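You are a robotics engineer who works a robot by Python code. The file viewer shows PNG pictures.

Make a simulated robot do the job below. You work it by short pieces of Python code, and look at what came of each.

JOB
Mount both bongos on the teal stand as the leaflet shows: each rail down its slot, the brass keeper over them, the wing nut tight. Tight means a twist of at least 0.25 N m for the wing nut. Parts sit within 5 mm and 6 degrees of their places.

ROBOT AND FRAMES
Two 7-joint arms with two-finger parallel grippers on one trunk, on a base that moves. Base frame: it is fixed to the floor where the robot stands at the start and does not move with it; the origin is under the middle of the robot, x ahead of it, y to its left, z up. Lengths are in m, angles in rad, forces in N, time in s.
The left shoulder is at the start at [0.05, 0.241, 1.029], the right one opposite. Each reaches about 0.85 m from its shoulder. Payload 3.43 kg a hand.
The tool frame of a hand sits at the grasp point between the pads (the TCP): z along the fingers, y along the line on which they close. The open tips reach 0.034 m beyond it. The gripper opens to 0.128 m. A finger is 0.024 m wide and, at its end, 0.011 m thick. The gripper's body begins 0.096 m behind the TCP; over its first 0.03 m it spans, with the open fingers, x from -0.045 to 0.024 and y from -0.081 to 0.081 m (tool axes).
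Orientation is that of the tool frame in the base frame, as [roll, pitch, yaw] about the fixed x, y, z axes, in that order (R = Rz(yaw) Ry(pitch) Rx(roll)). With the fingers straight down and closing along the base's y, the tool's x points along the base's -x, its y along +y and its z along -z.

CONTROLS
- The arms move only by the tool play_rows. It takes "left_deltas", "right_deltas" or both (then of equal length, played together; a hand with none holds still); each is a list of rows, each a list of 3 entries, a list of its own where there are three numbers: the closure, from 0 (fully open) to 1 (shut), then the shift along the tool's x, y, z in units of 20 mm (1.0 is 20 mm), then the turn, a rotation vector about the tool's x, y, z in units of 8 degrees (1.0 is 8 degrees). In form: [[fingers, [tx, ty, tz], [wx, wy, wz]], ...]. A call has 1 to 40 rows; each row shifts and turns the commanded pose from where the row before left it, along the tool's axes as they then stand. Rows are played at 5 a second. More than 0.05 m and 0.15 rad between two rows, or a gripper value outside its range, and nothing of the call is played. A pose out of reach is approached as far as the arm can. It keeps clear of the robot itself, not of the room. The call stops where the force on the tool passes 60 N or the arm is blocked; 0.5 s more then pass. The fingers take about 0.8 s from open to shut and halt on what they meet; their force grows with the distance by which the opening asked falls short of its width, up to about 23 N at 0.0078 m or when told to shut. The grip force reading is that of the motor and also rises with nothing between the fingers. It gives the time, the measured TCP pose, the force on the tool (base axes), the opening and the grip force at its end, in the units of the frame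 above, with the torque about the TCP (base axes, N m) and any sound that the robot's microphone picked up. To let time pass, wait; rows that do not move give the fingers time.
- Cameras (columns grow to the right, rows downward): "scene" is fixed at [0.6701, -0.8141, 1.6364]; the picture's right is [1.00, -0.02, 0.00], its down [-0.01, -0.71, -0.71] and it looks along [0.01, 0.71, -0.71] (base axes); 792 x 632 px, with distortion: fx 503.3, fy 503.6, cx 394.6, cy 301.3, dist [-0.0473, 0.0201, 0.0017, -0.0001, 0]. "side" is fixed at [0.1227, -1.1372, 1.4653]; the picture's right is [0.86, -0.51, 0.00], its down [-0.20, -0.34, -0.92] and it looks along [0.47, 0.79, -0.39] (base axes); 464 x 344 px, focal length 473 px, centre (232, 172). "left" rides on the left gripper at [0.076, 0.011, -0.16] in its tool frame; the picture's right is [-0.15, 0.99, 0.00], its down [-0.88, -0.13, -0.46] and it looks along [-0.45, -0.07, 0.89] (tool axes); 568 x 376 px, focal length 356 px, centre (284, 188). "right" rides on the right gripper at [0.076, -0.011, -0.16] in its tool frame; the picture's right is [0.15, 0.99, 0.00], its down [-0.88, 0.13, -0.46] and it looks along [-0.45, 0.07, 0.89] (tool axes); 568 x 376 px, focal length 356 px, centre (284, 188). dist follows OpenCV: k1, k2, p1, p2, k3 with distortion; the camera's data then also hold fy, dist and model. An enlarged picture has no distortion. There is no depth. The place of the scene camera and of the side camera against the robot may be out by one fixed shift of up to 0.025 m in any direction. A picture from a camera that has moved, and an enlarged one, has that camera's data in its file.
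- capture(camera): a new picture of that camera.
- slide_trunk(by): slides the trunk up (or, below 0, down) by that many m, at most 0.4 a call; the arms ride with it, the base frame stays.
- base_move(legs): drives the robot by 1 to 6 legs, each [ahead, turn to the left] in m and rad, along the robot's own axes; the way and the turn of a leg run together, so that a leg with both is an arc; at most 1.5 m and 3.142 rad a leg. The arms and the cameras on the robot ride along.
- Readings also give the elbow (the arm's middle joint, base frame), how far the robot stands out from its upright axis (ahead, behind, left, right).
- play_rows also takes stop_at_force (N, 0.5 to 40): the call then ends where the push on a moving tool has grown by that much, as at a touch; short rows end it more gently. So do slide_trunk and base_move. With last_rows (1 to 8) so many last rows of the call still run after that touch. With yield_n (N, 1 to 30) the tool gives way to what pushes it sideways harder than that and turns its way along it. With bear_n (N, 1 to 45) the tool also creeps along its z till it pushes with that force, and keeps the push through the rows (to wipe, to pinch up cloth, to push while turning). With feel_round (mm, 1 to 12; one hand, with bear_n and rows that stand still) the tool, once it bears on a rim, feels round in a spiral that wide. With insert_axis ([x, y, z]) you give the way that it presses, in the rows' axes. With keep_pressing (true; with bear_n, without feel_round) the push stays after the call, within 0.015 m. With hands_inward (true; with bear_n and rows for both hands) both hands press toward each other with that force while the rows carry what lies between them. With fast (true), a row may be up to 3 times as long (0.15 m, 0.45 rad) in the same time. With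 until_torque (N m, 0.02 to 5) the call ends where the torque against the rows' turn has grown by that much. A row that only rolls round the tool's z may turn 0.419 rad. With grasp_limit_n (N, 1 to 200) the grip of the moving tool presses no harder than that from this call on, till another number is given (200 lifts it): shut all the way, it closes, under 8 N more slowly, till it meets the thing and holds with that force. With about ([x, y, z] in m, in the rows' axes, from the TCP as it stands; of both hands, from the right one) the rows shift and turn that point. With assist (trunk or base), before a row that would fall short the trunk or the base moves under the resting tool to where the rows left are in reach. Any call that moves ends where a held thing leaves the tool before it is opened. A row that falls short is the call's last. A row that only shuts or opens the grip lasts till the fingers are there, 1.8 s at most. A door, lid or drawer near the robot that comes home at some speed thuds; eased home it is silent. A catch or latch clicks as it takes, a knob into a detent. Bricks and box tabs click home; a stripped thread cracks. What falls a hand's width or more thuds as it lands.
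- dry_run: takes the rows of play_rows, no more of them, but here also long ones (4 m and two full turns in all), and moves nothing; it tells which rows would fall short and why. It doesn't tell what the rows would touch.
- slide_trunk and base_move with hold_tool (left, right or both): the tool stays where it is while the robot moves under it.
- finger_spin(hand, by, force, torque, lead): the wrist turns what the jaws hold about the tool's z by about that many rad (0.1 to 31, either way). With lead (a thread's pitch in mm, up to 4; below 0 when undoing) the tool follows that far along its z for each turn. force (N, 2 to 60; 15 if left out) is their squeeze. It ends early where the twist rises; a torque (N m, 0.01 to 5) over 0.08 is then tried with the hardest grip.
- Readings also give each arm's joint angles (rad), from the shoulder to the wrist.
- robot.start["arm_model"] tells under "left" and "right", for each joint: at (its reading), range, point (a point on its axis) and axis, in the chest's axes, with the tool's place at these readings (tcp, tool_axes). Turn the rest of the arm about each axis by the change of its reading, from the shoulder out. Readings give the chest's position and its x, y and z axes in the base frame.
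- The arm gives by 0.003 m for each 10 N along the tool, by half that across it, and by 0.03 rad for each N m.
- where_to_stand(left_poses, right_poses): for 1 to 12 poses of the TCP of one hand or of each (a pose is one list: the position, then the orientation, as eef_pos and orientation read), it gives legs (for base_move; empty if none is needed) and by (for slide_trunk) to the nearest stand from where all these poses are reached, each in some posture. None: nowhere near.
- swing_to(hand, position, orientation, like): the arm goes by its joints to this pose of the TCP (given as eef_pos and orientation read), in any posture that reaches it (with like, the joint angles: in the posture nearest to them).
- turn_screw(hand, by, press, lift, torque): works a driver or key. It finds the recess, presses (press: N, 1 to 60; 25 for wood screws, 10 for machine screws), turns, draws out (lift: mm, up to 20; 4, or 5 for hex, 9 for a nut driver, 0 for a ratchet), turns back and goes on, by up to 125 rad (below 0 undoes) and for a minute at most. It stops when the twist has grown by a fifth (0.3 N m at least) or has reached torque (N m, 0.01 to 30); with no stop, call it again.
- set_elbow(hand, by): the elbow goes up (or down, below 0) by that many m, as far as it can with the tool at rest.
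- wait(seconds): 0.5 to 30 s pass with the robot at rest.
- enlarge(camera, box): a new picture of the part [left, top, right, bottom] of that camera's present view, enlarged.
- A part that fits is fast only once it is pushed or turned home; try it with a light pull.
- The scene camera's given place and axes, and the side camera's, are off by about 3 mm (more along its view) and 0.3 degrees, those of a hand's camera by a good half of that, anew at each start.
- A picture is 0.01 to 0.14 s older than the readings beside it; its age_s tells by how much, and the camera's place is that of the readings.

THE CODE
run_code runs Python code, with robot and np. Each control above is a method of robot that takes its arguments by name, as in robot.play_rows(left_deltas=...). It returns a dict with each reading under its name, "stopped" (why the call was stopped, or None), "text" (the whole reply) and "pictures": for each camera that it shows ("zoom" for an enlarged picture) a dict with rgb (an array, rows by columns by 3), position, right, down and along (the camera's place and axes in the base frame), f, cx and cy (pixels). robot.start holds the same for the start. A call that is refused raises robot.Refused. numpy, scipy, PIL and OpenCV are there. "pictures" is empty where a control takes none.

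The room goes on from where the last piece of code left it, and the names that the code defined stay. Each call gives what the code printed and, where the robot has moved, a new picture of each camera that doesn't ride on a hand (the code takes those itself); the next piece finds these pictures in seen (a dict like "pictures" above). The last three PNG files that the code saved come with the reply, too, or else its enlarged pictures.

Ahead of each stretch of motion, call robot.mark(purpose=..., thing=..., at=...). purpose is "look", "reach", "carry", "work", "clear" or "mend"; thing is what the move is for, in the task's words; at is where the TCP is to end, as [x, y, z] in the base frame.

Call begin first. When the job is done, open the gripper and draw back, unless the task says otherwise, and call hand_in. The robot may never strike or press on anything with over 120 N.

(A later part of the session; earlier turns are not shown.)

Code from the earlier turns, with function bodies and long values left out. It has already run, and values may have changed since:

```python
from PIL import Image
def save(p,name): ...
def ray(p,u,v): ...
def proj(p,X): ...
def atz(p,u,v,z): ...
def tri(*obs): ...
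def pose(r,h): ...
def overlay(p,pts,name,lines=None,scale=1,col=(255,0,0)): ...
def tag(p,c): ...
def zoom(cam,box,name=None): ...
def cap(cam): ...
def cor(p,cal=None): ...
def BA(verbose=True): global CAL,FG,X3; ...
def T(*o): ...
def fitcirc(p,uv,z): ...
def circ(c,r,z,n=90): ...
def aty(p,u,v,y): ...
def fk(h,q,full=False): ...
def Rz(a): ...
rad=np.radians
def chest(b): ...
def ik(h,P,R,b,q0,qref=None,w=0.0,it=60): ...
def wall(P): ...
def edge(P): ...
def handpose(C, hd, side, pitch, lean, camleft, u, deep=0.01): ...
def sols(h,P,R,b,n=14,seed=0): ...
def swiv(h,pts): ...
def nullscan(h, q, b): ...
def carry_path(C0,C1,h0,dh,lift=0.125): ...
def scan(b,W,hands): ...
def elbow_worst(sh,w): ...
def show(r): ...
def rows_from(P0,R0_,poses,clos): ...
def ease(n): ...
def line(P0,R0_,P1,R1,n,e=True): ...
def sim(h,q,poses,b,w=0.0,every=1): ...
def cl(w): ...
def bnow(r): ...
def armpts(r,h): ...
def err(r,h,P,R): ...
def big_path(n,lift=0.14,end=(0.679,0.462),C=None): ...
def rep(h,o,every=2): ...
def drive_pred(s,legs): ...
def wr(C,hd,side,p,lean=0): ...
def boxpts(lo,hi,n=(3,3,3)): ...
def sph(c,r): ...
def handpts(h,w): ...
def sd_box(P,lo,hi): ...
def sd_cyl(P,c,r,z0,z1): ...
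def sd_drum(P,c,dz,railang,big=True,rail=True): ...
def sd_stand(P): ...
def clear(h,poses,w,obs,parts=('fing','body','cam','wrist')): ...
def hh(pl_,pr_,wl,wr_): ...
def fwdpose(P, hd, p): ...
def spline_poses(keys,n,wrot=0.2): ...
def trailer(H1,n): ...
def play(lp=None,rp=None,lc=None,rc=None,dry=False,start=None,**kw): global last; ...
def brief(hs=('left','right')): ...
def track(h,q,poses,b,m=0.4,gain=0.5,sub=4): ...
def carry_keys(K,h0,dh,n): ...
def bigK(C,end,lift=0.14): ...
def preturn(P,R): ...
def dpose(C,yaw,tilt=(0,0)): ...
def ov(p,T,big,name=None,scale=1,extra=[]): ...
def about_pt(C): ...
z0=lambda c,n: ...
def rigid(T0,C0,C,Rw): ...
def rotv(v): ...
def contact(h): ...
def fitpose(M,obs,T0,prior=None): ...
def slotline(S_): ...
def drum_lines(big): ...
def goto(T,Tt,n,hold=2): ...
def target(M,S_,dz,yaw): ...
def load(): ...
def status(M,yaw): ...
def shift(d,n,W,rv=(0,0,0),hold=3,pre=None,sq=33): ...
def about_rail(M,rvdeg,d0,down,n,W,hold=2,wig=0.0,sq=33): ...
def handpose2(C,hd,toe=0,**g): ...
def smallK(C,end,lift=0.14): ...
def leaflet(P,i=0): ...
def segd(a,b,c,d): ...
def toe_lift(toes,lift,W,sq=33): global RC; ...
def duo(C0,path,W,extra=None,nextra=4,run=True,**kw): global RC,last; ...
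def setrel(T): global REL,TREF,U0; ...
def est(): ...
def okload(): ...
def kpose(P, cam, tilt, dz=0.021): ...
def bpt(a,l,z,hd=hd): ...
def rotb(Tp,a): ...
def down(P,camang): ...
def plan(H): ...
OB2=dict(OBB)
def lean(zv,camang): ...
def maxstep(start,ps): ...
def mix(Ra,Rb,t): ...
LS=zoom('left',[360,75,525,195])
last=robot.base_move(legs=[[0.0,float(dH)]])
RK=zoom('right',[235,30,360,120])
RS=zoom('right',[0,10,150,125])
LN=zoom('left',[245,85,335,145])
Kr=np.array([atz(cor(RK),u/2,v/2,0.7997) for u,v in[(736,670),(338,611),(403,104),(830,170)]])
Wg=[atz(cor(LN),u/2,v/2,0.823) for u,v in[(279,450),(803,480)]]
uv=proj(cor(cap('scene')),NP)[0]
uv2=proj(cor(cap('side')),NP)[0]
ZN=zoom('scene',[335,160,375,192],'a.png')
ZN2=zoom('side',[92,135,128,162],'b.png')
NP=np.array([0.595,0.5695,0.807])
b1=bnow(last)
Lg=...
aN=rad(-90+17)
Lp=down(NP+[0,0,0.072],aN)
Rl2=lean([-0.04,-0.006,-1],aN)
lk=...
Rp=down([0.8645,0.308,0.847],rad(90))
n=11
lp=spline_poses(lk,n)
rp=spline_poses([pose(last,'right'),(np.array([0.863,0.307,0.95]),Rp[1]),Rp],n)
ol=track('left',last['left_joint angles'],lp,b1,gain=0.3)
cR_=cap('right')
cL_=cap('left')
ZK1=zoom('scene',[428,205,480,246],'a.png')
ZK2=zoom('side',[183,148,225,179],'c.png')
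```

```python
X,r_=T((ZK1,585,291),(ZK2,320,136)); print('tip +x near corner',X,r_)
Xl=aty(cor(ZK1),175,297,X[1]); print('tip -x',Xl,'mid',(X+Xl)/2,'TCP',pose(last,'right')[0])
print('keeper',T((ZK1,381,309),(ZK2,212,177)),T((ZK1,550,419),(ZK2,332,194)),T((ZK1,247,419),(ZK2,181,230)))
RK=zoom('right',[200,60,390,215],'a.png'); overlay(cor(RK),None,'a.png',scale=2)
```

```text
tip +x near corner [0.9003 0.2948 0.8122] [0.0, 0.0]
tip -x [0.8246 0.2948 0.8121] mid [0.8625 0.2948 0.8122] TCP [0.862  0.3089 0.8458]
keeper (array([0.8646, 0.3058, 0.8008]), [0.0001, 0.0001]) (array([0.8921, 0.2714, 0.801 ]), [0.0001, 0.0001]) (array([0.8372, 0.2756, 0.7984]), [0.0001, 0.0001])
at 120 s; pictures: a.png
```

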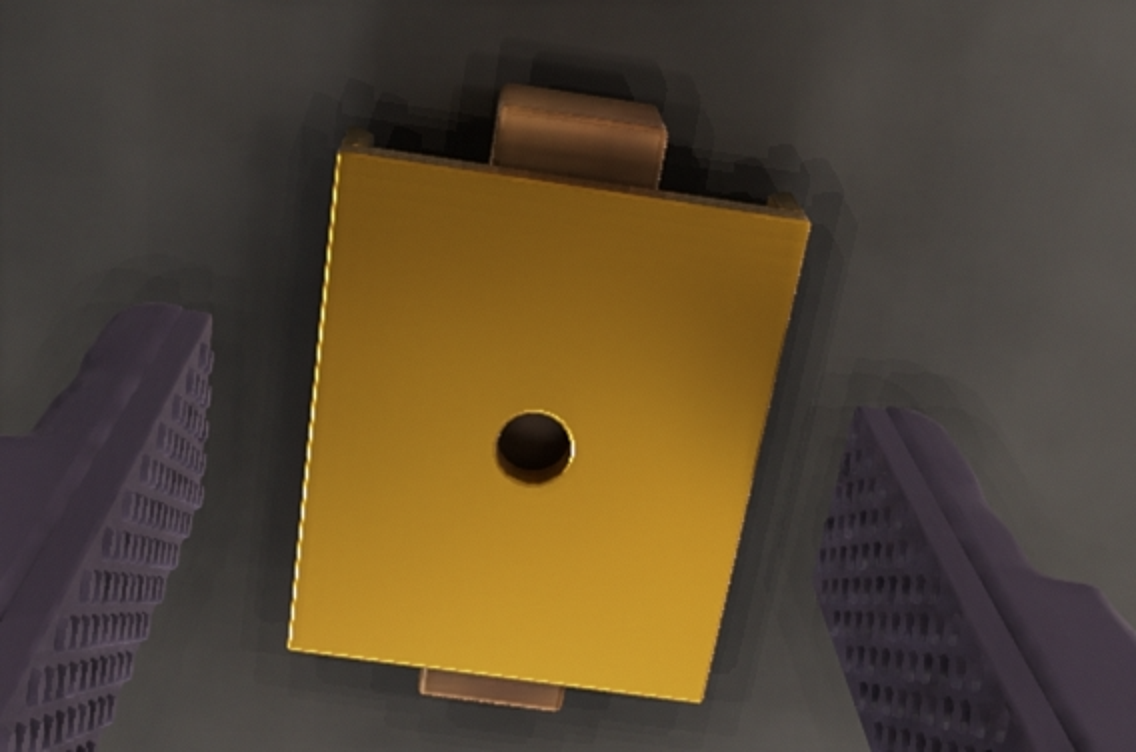

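```python
print(atz(cor(RK),535/2,448/2,0.8003))
P,R=pose(last,'right'); Rg=down(P+[0.0021,-0.0007,-0.0250],rad(90))
robot.mark(purpose='reach',thing='brass keeper',at=Rg[0].tolist())
rp=[(P+[0.0015,-0.0005,-0.007],Rg[1]),(P+[0.0021,-0.0007,-0.017],Rg[1]),Rg]
play(rp=rp,rc=[cl(0.072),cl(0.070),cl(0.068)],stop_at_force=8); brief(('right',)); print(err(last,'right',*Rg))
if last['stopped'] is None:
    P,R=pose(last,'right')
    play(rp=[(P,R)]*4,rc=[cl(0.060),cl(0.052),cl(0.044),cl(0.044)]); brief(('right',))
ZK1=zoom('scene',[428,205,480,246],'a.png'); RK=zoom('right',[200,60,390,215]); overlay(cor(RK),None,'b.png',scale=2)
```

```text
[0.8639 0.3097 0.8003]
t 121.5 stopped None chest [0.2204, 0.0893, 1.182]
right [0.8641, 0.3082, 0.8218] F [-0.3, -0.1, -0.5] T [0.02, -0.01, -0.02] w 0.073 g 0.0 q [1.389, 0.457, -1.667, 0.752, -1.548, 1.335, -0.501] sw 6 wallE 0.609
  > stops so far: 2, the hardest at 66 N
(array([ 0., -0.,  1.]), array([-0.06,  0.32, -0.1 ]))
t 123.2 stopped None chest [0.2204, 0.0893, 1.182]
right [0.8641, 0.3082, 0.8217] F [0.7, 0.3, -0.1] T [-0.03, 0.03, 0.04] w 0.0561 g 23.6 q [1.389, 0.457, -1.665, 0.75, -1.548, 1.335, -0.503] sw 6 wallE 0.609
  > stops so far: 2, the hardest at 66 N
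at 123 s; pictures: scene, side, a.png, b.png
```

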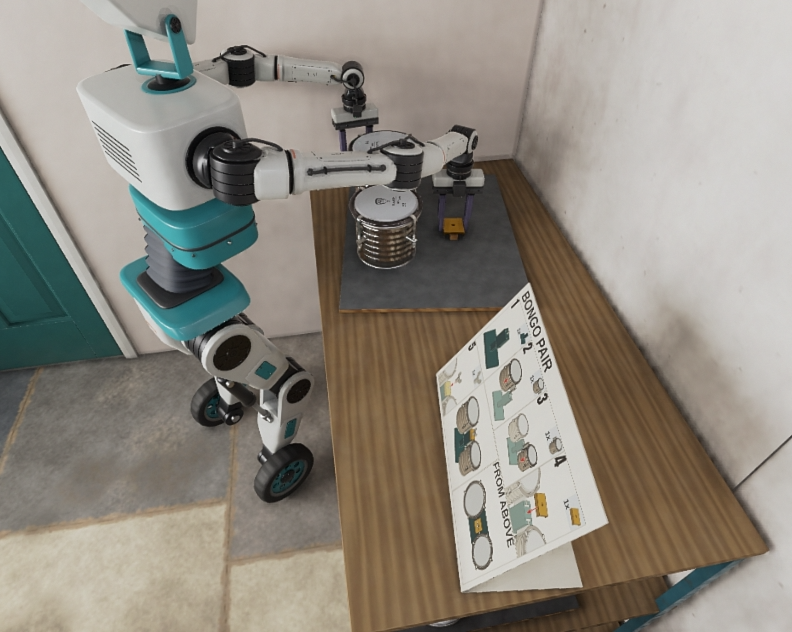

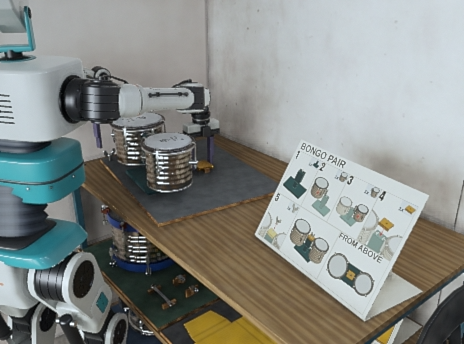

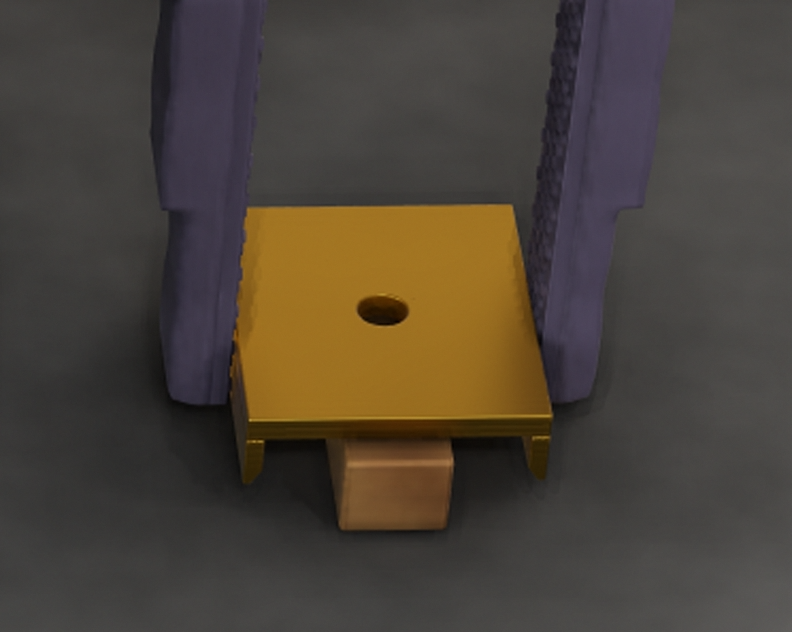

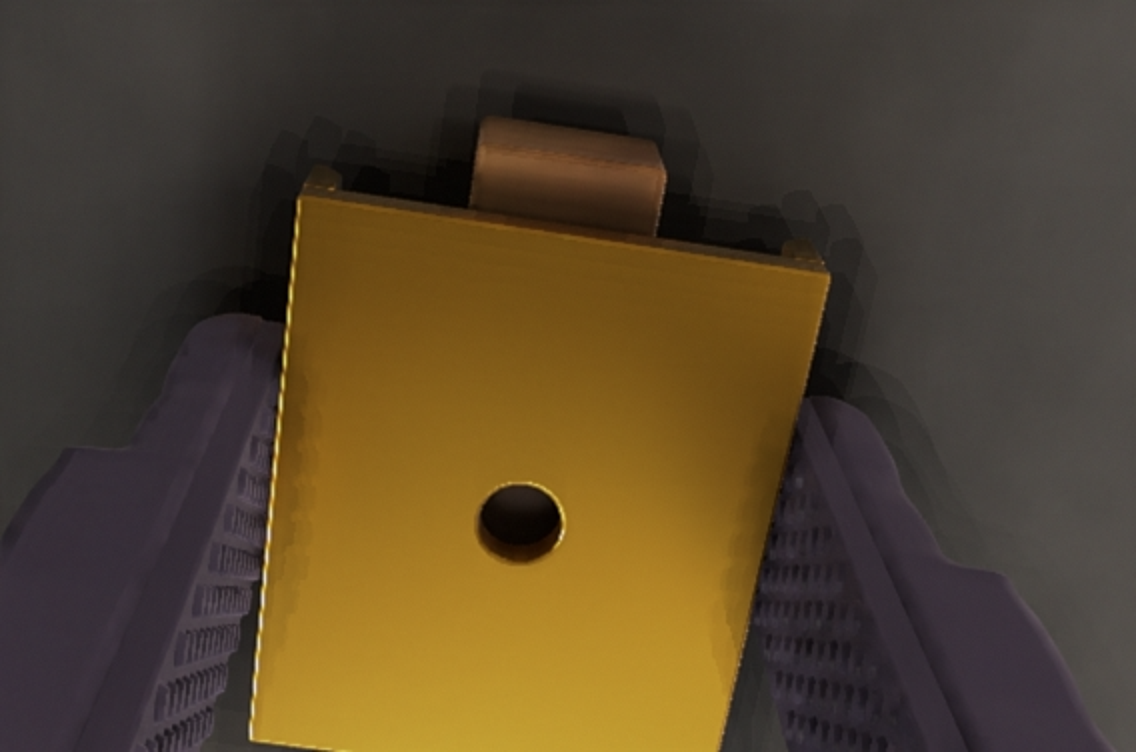

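```python
P,R=pose(last,'right'); RKg=(P.copy(),R.copy()); RK0=RK
Hv=(np.array([0.6771,0.3073,1.0225]),R)
keys=[(P,R),(P+[0,0,0.04],R),(np.array([0.845,0.308,0.96]),R),(np.array([0.78,0.3075,1.022]),R),Hv]
rp=spline_poses(keys,16); print(maxstep((P,R),rp),clear('right',rp,0.056,OB2))
kp=boxpts([-.033,-.028,.021],[.033,.028,.036],(5,5,2)); print({k:round(min(f(p+kp@r.T,0).min() for p,r in rp),3) for k,f in OB2.items()})
robot.mark(purpose='carry',thing='brass keeper',at=[0.6771,0.3073,0.971])
play(rp=rp,rc=cl(0.044)); brief(); print(err(last,'right',*Hv))
RK=zoom('right',[200,40,390,215]); overlay(cor(RK),None,'b.png',scale=2)
ZS1=zoom('scene',[360,145,412,190],'a.png'); ZS2=zoom('side',[132,108,176,141],'c.png')
```

```text
(np.float64(0.03088923935500467), np.float64(0.0)) {'fing/stand': (0.02, 13), 'fing/big': (0.037, 13), 'fing/small': (0.04, 13), 'body/big': (0.048, 0)}
{'wall': np.float64(0.324), 'stand': np.float64(0.018), 'big': np.float64(0.022), 'leaf': np.float64(0.439), 'small': np.float64(0.024)}
t 126.9 stopped None chest [0.2201, 0.09, 1.1815]
left [0.5941, 0.5706, 0.8802] F [0.6, -0.1, 0.2] T [-0.01, -0.01, -0.03] w 0.0639 g 0.0 q [1.503, 0.117, -1.693, 0.801, -1.527, 1.428, -1.361] sw 5 wallE 0.090
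right [0.6782, 0.306, 1.0212] F [0.2, 0.3, -2.2] T [-0.05, 0.02, 0.03] w 0.0561 g 22.8 q [1.759, 0.635, -1.588, 1.648, -1.405, 1.651, 0.218] sw 3 wallE 0.662
  > stops so far: 2, the hardest at 66 N
(array([ 1.1, -1.3, -1.3]), array([0., 0., 0.]))
at 127 s; pictures: scene, side, b.png, a.png, c.png
```

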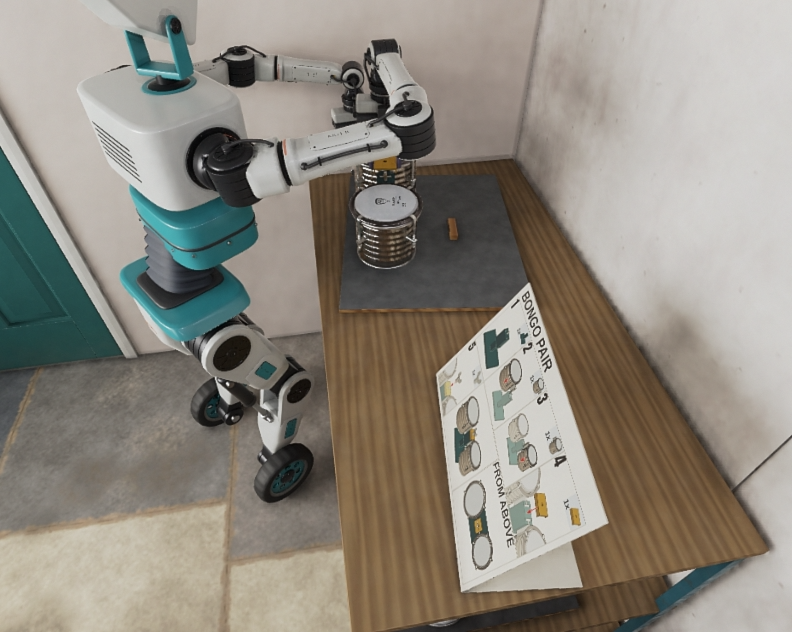

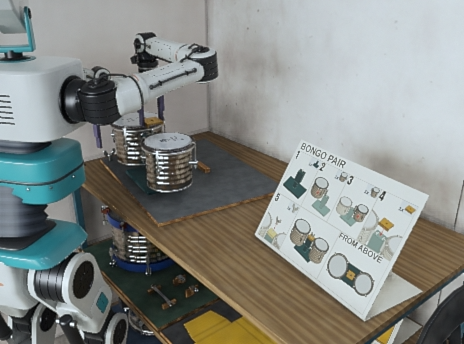

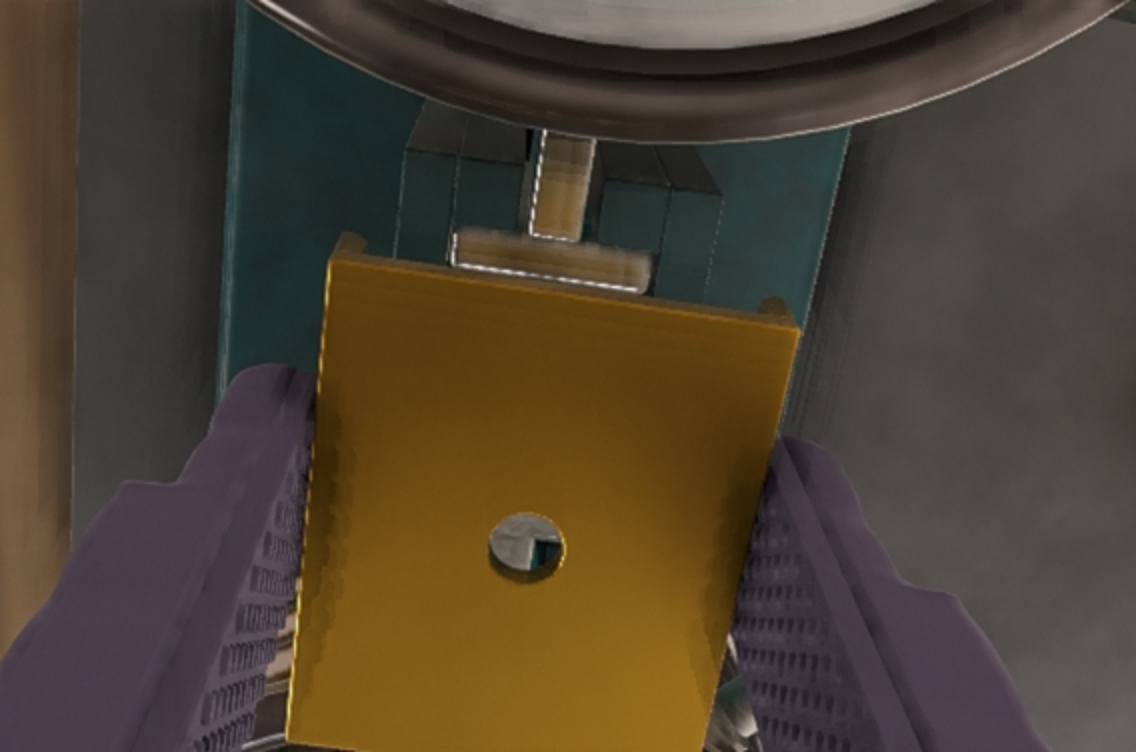

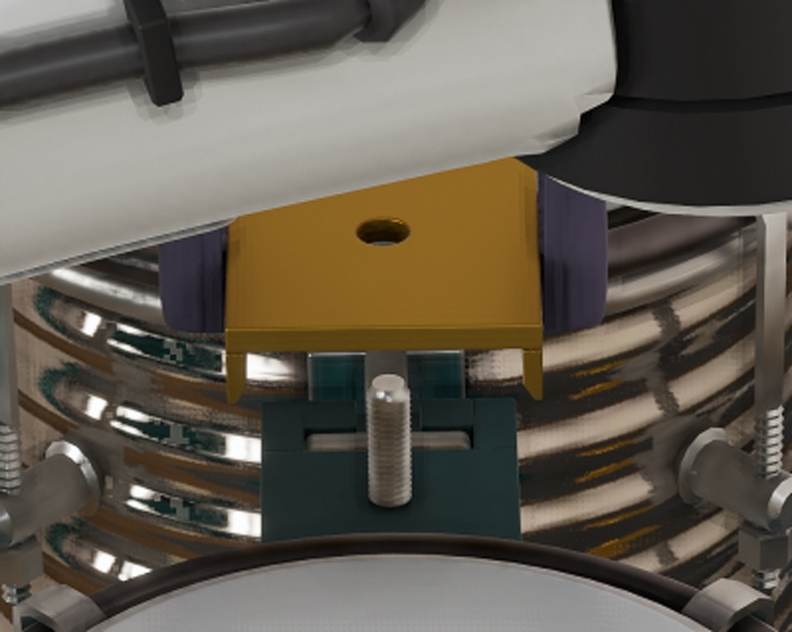

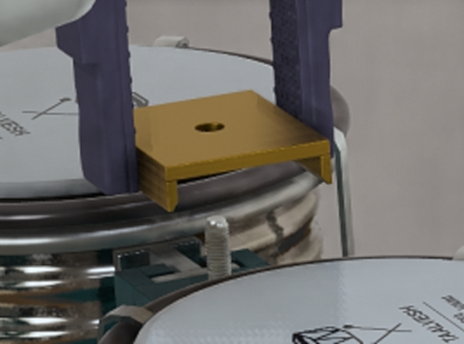

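```python
Hh,r1=T((ZS1,383.5,231),(ZS2,209,127.5)); Ss,r2=T((ZS1,388,382),(ZS2,216.5,219.5)); print(Hh,r1,Ss,r2,Hh-Ss)
zt=0.8003+pose(last,'right')[0][2]-RKg[0][2]; print('zt',zt)
print('scene only',atz(cor(ZS1),383.5,231,zt),atz(cor(ZS1),388,382,0.969))
print('corners',T((ZS1,225,328),(ZS2,166,171)),T((ZS1,543,325),(ZS2,331,140)))
h_=atz(cor(RK),528/2,548/2,zt); k1,k2=[atz(cor(RK),u/2,v/2,zt) for u,v in[(330,260),(799,329)]]; b1_,b2_=[atz(cor(RK),u/2,v/2,0.9452) for u,v in[(405,149),(722,194)]]
print('hand: hole',h_,'keeper edge',k1,k2,'block edge',b1_,b2_,'stud by block',(b1_+b2_)/2-[0,0.0349,0])
print('yaw',np.degrees(np.arctan2(*(k2-k1)[[1,0]])),np.degrees(np.arctan2(*(b2_-b1_)[[1,0]])))
```

```text
[0.6783 0.3043 1.0009] [0.0002, 0.0002] [0.6788 0.3055 0.9694] [0.0001, 0.0001] [-0.0005 -0.0011  0.0315]
zt 0.9998000000000001
scene only [0.6784 0.306  0.9998] [0.6787 0.3063 0.969 ]
corners (array([0.6504, 0.2722, 1.    ]), [0.0004, 0.0004]) (array([0.7062, 0.27  , 1.0016]), [0.0, 0.0])
hand: hole [0.6786 0.308  0.9998] keeper edge [0.6505 0.3405 0.9998] [0.7061 0.3406 0.9998] block edge [0.6546 0.3449 0.9452] [0.7019 0.3454 0.9452] stud by block [0.6783 0.3103 0.9452]
yaw 0.10947764397308907 0.6483911257342467
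at 127 s; pictures: none, as the robot has not moved
```

```python
P,R=pose(last,'right'); R2=Rz(rad(0.2))@down([0,0,0],rad(90))[1]; print(err(last,'right',P,R2))
Tg=(P+[0.0002,0.0014,-0.0245],R2)
play(rp=line(P,R,*Tg,4),rc=cl(0.044)); brief(('right',)); print(err(last,'right',*Tg))
RK=zoom('right',[250,135,325,195]); overlay(cor(RK),None,'b.png',scale=2)
ZS1=zoom('scene',[365,152,407,188],'a.png'); ZS2=zoom('side',[136,116,172,143],'c.png')
```

```text
(array([0., 0., 0.]), array([ 0.11,  0.44, -0.36]))
t 127.9 stopped None chest [0.22, 0.09, 1.1815]
right [0.6781, 0.3071, 0.9969] F [0.7, -0.7, -1.9] T [-0.02, -0.02, 0.01] w 0.0561 g 22.6 q [1.719, 0.635, -1.609, 1.663, -1.449, 1.609, 0.22] sw 3 wallE 0.661
  > stops so far: 2, the hardest at 66 N
(array([-0.3, -0.3,  0.2]), array([-0.06, -0.09,  0.27]))
at 128 s; pictures: scene, side, b.png, a.png, c.png
```

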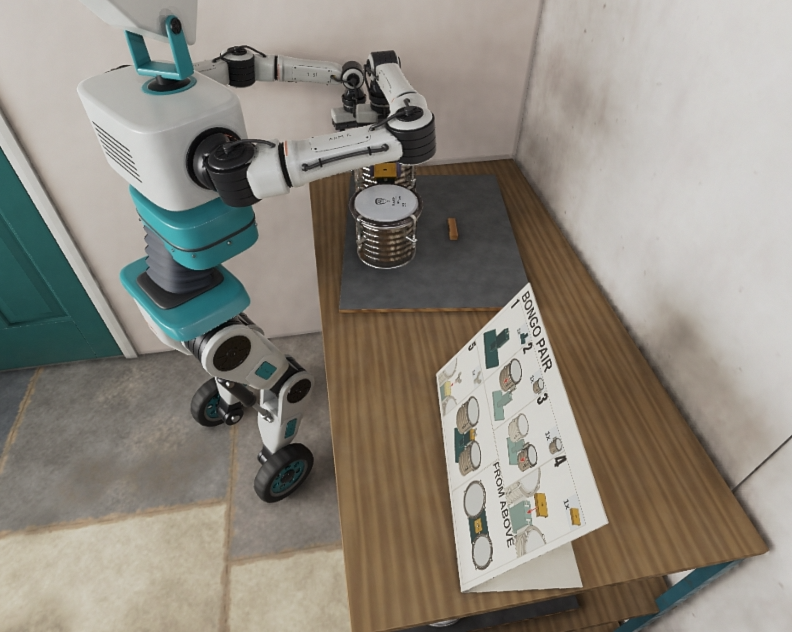

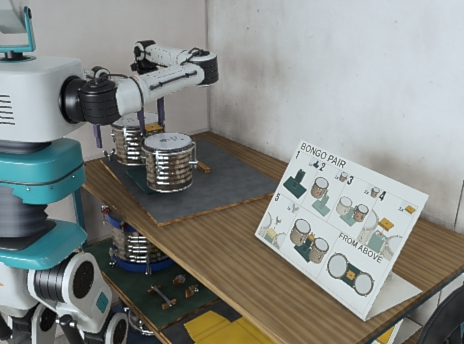

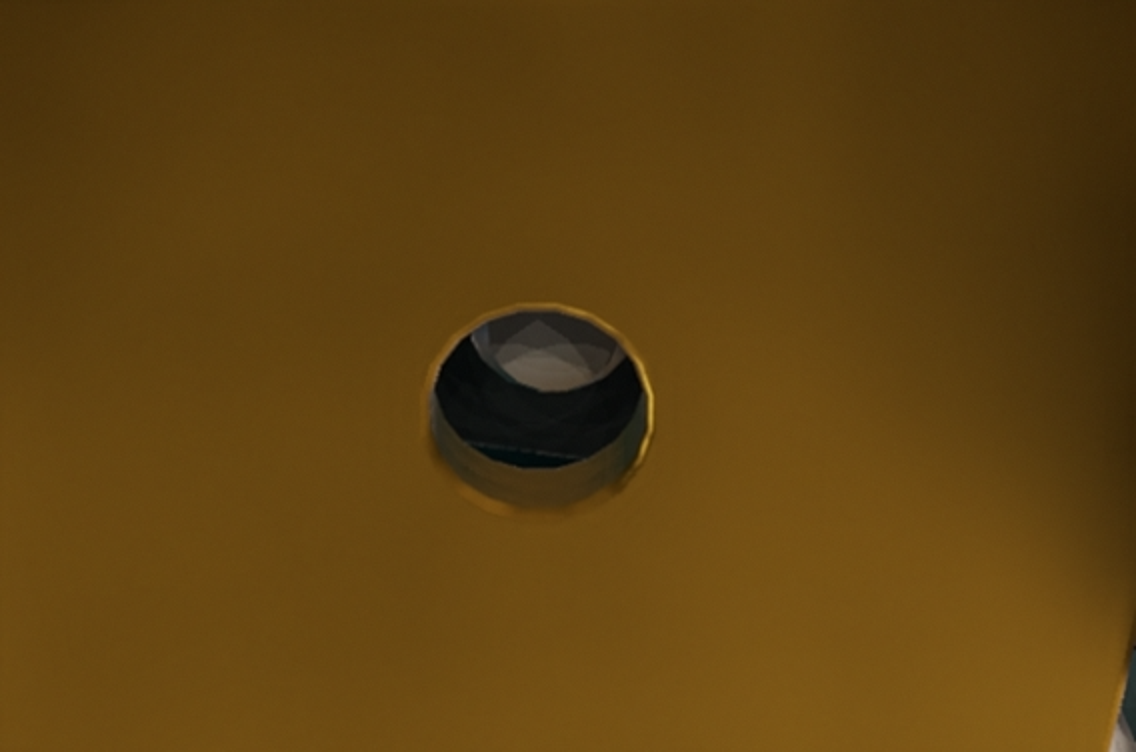

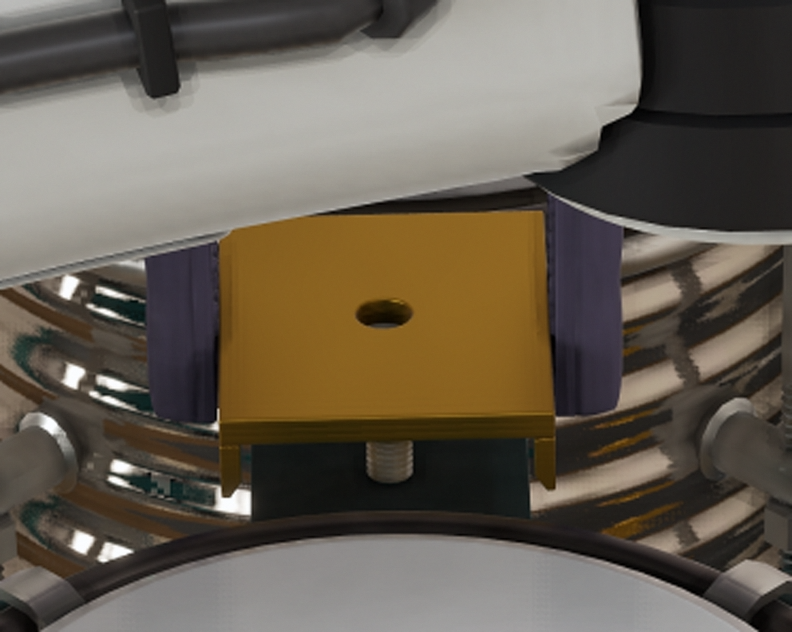

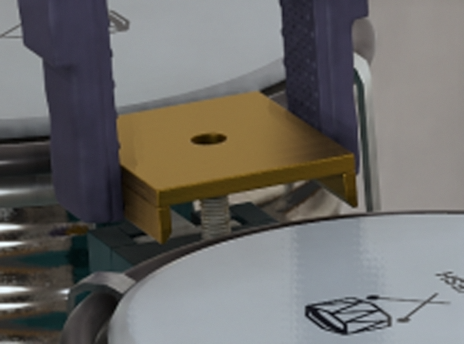

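```python
zt=0.8008+pose(last,'right')[0][2]-RKg[0][2]
h_=atz(cor(RK),538/2,408/2,zt); s_=atz(cor(RK),548/2,391/2,0.9692)+[0,0.003,0]; print(zt,h_,s_,s_-h_)
Hh,r1=T((ZS1,384.5,313),(ZS2,208.5,139)); print(Hh-Ss)
d=np.clip(0.5*((s_-h_)+(Ss-Hh)),-0.001,0.001); d[2]=0; print(d)
P,R=pose(last,'right')
rp=[(P+d+[0,0,-dz],R) for dz in(0.001,0.005,0.009,0.013,0.017,0.021,0.024,0.026,0.028,0.030)]
play(rp=rp,rc=cl(0.044),stop_at_force=5); brief(('right',)); print(pose(last,'right')[0]-P)
ZS1=zoom('scene',[365,160,407,196],'a.png'); RK=zoom('right',[200,60,390,215]); overlay(cor(RK),None,'b.png',scale=2)
```

```text
0.9759999999999999 [0.6771 0.3084 0.976 ] [0.6779 0.3094 0.9692] [ 0.0008  0.001  -0.0068]
[-0.0006 -0.0003  0.0075]
[0.0007 0.0006 0.    ]
t 130.7 stopped stopped in row 10 (right hand): the force on the tool changed by as much as was asked; the commanded pose now lies on the row's line, as far along as the tool got chest [0.2198, 0.09, 1.1815]
right [0.6792, 0.3069, 0.9711] F [0.6, 0.2, -0.2] T [-0.03, 0.04, 0.03] w 0.0561 g 22.4 q [1.674, 0.637, -1.628, 1.67, -1.489, 1.567, 0.222] sw 3 wallE 0.661
  > stops so far: 2, the hardest at 66 N
  > stopped in row 10 (right hand): the force on the tool changed by as much as was asked; the commanded pose now lies on the row's line, as far along as the tool got
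[ 0.0011 -0.0002 -0.0258]
at 131 s; pictures: scene, side, a.png, b.png
```

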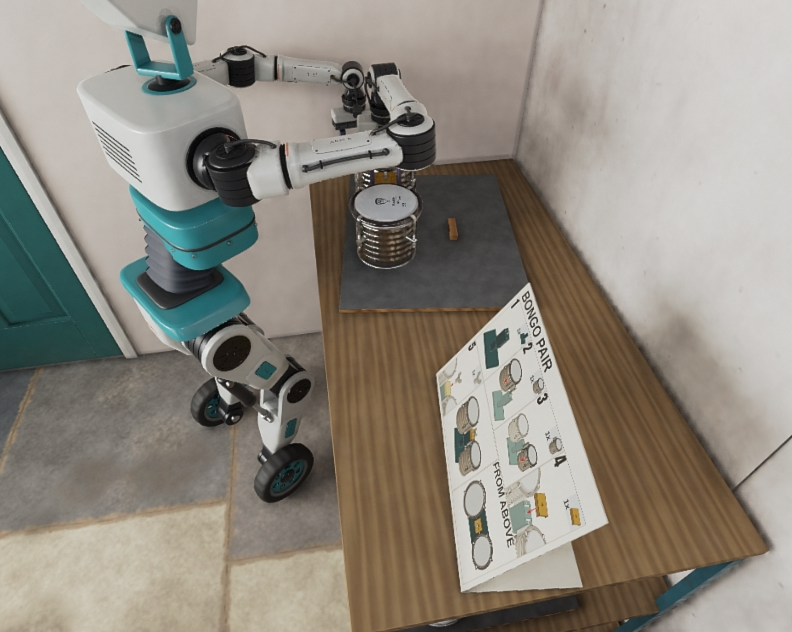

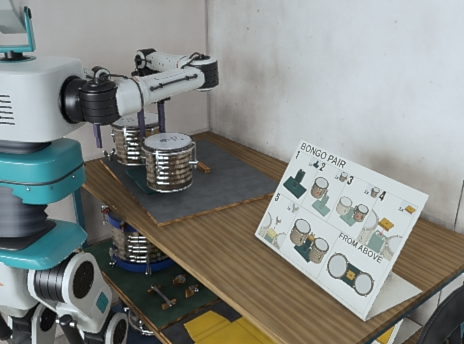

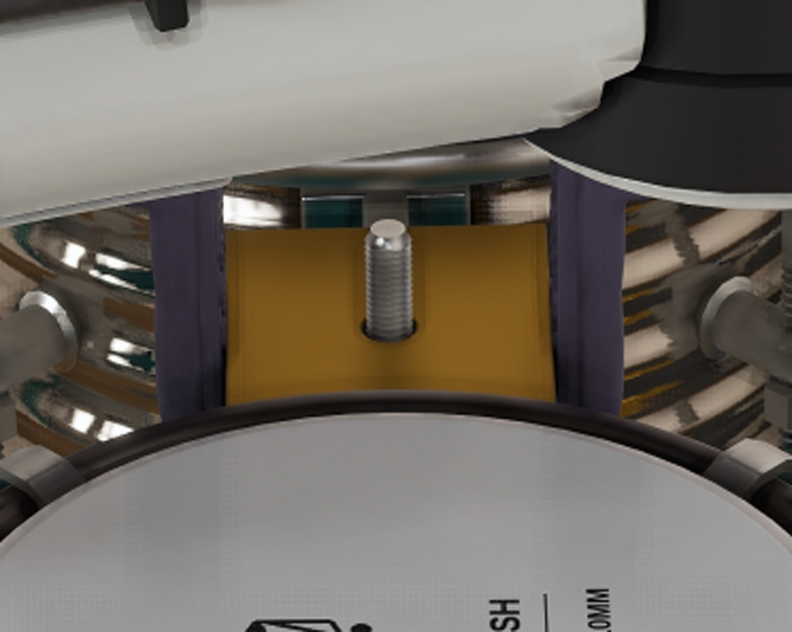

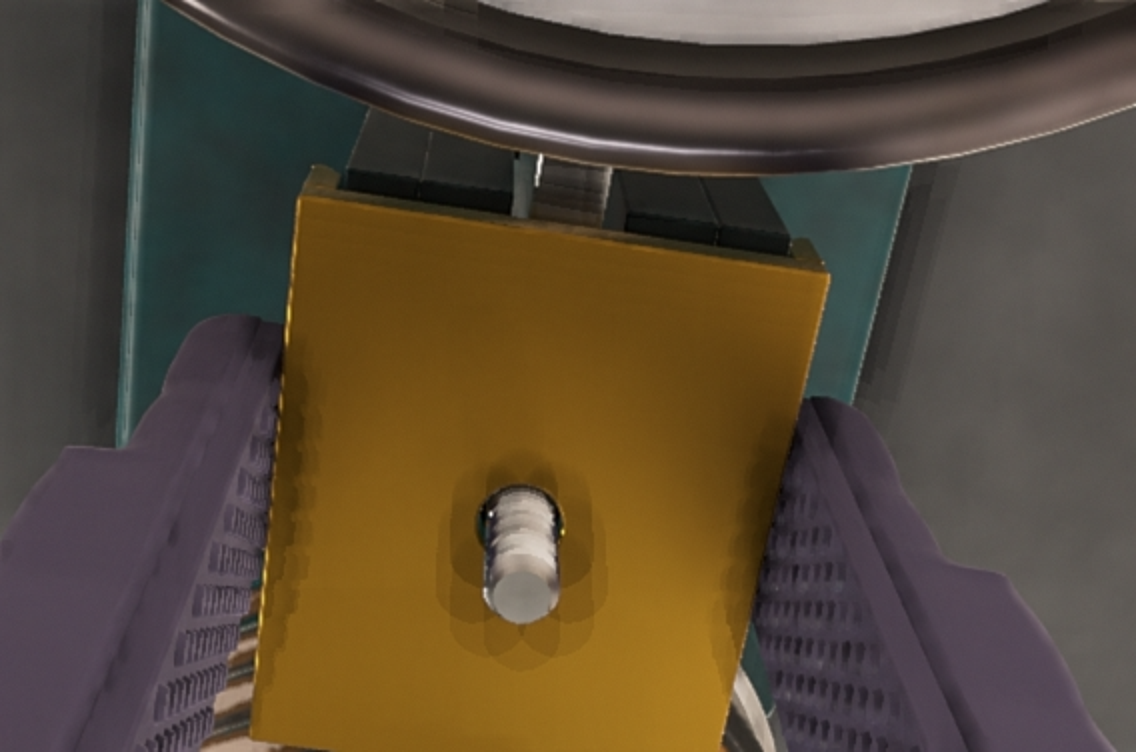

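```python
def segdist(a,b_,c,d):
    t=np.linspace(0,1,60); A=a+(b_-a)*t[:,None]; B=c+(d-c)*np.linspace(0,1,400)[:,None]; return np.linalg.norm(A[:,None]-B[None],axis=2).min()
P,R=pose(last,'right'); b1=bnow(last); cams={'scene':np.array(cor(ZS1)['position']),'side':np.array(cor(ZS2)['position'])}
for pos,zv,ca in[([0.86,0.20,1.08],[0,0,-1],90),([0.88,0.17,1.10],[0.15,0.05,-1],75),([0.88,0.17,1.14],[0.25,0.1,-1],70),([0.86,0.15,1.14],[0.25,0.1,-1],70),([0.90,0.22,1.12],[0.25,0.1,-1],75)]:
    Tg=(np.array(pos),lean(zv,rad(ca))); rp=spline_poses([(P,R),(P+[0,0,0.055],R),(np.array([0.72,0.29,1.07]),mix(R,Tg[1],0.2)),Tg],14)
    q,e,pts=track('right',last['right_joint angles'],rp,b1,gain=0.3)[-1]; pts=pts+[0,0,0.045]
    s={k:[round(min(segdist(pts[1],pts[3],c,np.array([0.678,0.306,z]))-0.055,segdist(pts[3],pts[3],c,np.array([0.678,0.306,z]))-0.078,segdist(pts[3],pts[5],c,np.array([0.678,0.306,z]))-0.055),3) for z in(0.97,1.02)] for k,c in cams.items()}
    hp=np.vstack(list(handpts('right',0.07).values()))@Tg[1].T+Tg[0]
    print(pos,'e%.3f'%e,np.round(q,2),s,'hand r',np.linalg.norm(hp[:,:2]-[0.678,0.306],axis=1).min().round(3),'arm r',round(segdist(pts[3],pts[5],np.array([0.678,0.306,1]),np.array([0.678,0.306,1.4]))-0.06,3))
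```

```text
[0.86, 0.2, 1.08] e0.000 [ 2.04  0.83 -1.91  1.24 -1.29  1.69 -0.43] {'scene': [np.float64(0.042), np.float64(0.017)], 'side': [np.float64(0.094), np.float64(0.062)]} hand r 0.13 arm r 0.151
[0.88, 0.17, 1.1] e0.000 [ 2.1   0.97 -1.88  1.39 -1.42  1.65 -0.15] {'scene': [np.float64(0.018), np.float64(-0.006)], 'side': [np.float64(0.09), np.float64(0.058)]} hand r 0.147 arm r 0.163
[0.88, 0.17, 1.14] e0.000 [ 2.19  0.99 -1.87  1.45 -1.46  1.65 -0.04] {'scene': [np.float64(0.019), np.float64(-0.005)], 'side': [np.float64(0.092), np.float64(0.06)]} hand r 0.141 arm r 0.155
[0.86, 0.15, 1.14] e0.000 [ 2.24  1.06 -1.88  1.58 -1.46  1.68  0.  ] {'scene': [np.float64(0.002), np.float64(-0.021)], 'side': [np.float64(0.089), np.float64(0.057)]} hand r 0.144 arm r 0.159
[0.9, 0.22, 1.12] e0.000 [ 2.05  0.84 -1.8   1.28 -1.5   1.6  -0.15] {'scene': [np.float64(0.042), np.float64(0.017)], 'side': [np.float64(0.094), np.float64(0.063)]} hand r 0.128 arm r 0.138
at 131 s; pictures: none, as the robot has not moved
```

```python
P,R=pose(last,'right'); Tg=down([0.882,0.195,1.078],rad(90))
rp=[(P,R)]*3+spline_poses([(P,R),(P+[0,0,0.055],R),(np.array([0.73,0.285,1.065]),R),Tg],13)
rc=[cl(0.066),cl(0.074),cl(0.074)]+[cl(0.074)]*13
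print(maxstep((P,R),rp),clear('right',rp,0.074,OB2),play(rp=rp,rc=rc,dry=True))
robot.mark(purpose='clear',thing='brass keeper',at=Tg[0].tolist())
play(rp=rp,rc=rc); brief()
ZS1=zoom('scene',[365,160,407,196],'a.png'); LN=zoom('left',[205,105,365,195]); overlay(cor(LN),None,'b.png',scale=2); ZN2=zoom('side',[84,128,132,164]); overlay(cor(ZN2),None,'c.png',scale=2)
```

```text
(np.float64(0.0328439649214342), np.float64(0.0015329503857990589)) {'fing/stand': (0.013, 0), 'fing/big': (0.022, 0), 'fing/small': (0.023, 0)} every row is in reach
t 135.0 stopped None chest [0.2198, 0.0902, 1.1788]
left [0.5937, 0.5685, 0.8792] F [0.1, -0.1, 0.4] T [0.01, 0.0, 0.0] w 0.0639 g 0.1 q [1.504, 0.119, -1.693, 0.803, -1.527, 1.431, -1.36] sw 5 wallE 0.089
right [0.8814, 0.1944, 1.0787] F [0.5, -0.3, 0.0] T [0.01, 0.03, 0.01] w 0.0739 g 0.1 q [1.85, 0.833, -1.595, 1.143, -1.475, 1.81, -0.482] sw -3 wallE 0.726
  > stops so far: 2, the hardest at 66 N
at 135 s; pictures: scene, side, a.png, b.png, c.png
```

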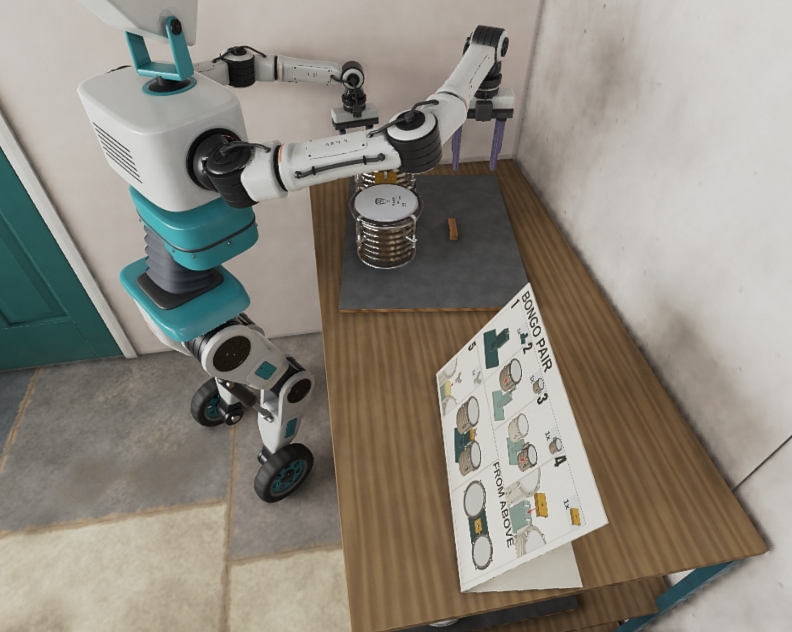

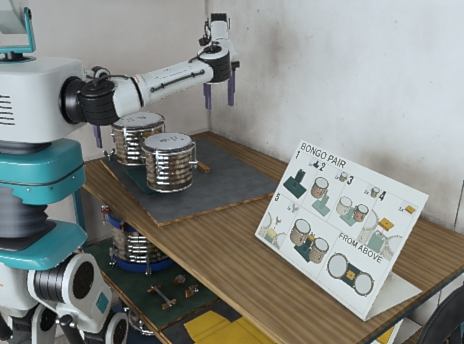

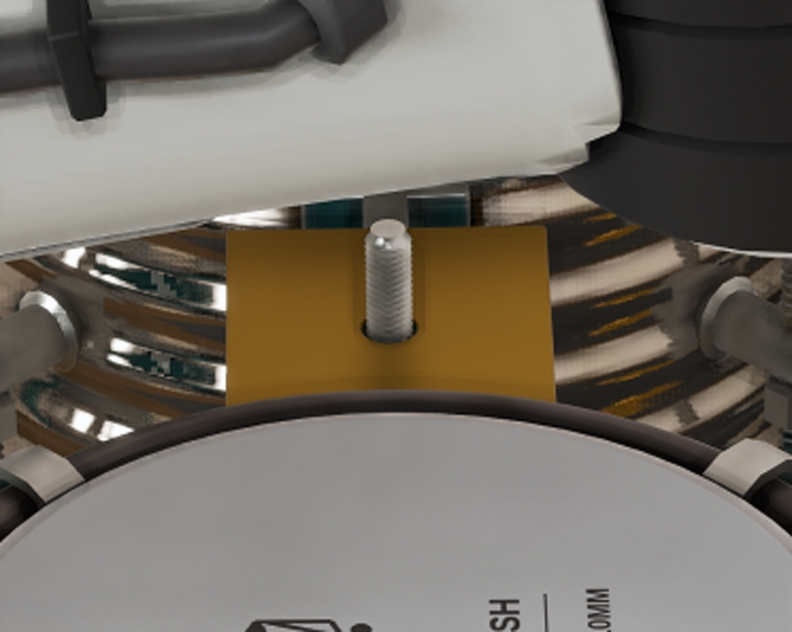

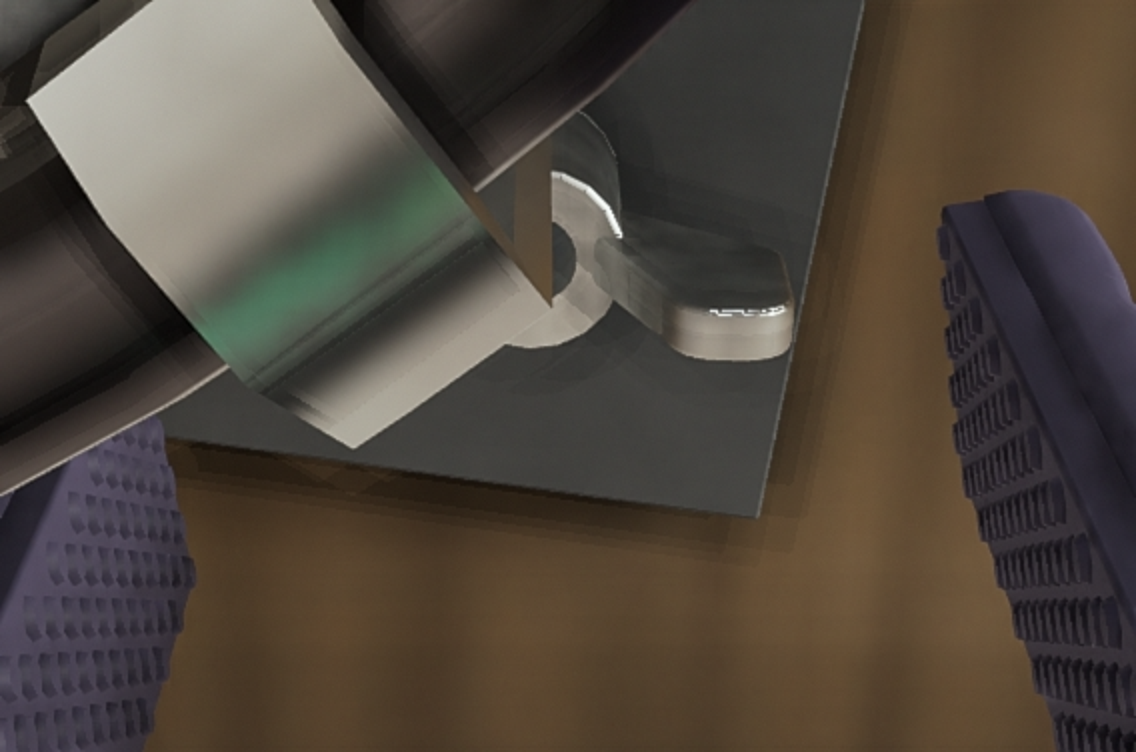

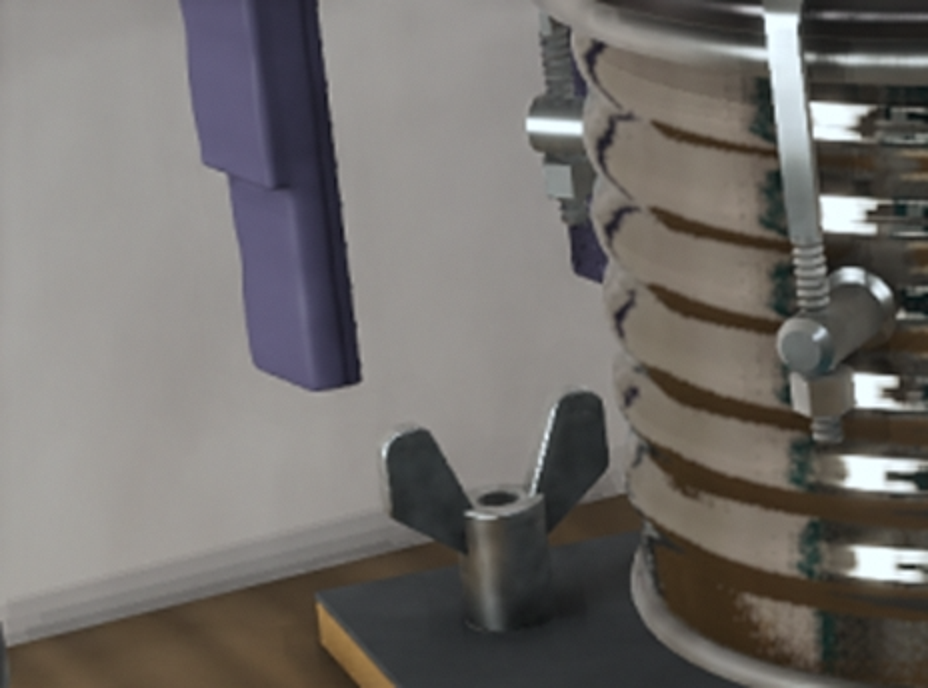

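```python
P,R=pose(last,'left')
n_=atz(cor(LN),532/2,260/2,0.8062); print('nut',n_,'tool',R.T@(n_-P),T((LN,532/2,260/2),(ZN2,496/2,498/2)))
t_=atz(cor(LN),943/2,208/2,P[2]-0.034); print('tip corner tool',R.T@(t_-P),T((LN,943/2,208/2),(ZN2,360/2,381/2)))
w_=atz(cor(LN),792/2,325/2,0.8215); print('wing end',w_,R.T@(w_-n_),np.linalg.norm((w_-n_)[:2]))
tp=[P+R@np.array([sx*0.012,sy*0.032,0.034]) for sx,sy in[(1,1),(-1,1)]]; tp2=[P+R@np.array([sx*0.012,sy*0.032,0.034]) for sx,sy in[(1,-1),(-1,-1)]]
overlay(cor(LN),None,'a.png',lines=[tp,tp2,circ(n_[:2],0.008,0.8062),circ(n_[:2],0.008,0.781)],scale=2)
overlay(cor(ZN2),None,'b.png',lines=[tp,tp2,circ(n_[:2],0.008,0.8062),circ(n_[:2],0.008,0.781)],scale=2)
```

```text
nut [0.5943 0.5702 0.8062] tool [-0.0015 -0.0009  0.073 ] (array([0.5945, 0.5701, 0.8064]), [0.0002, 0.0002])
tip corner tool [0.0108 0.0344 0.0339] (array([0.5641, 0.5483, 0.8448]), [0.0002, 0.0002])
wing end [0.5705 0.5678 0.8215] [-0.0045  0.0234 -0.0154] 0.02388108876003701
at 135 s; pictures: a.png, b.png
```

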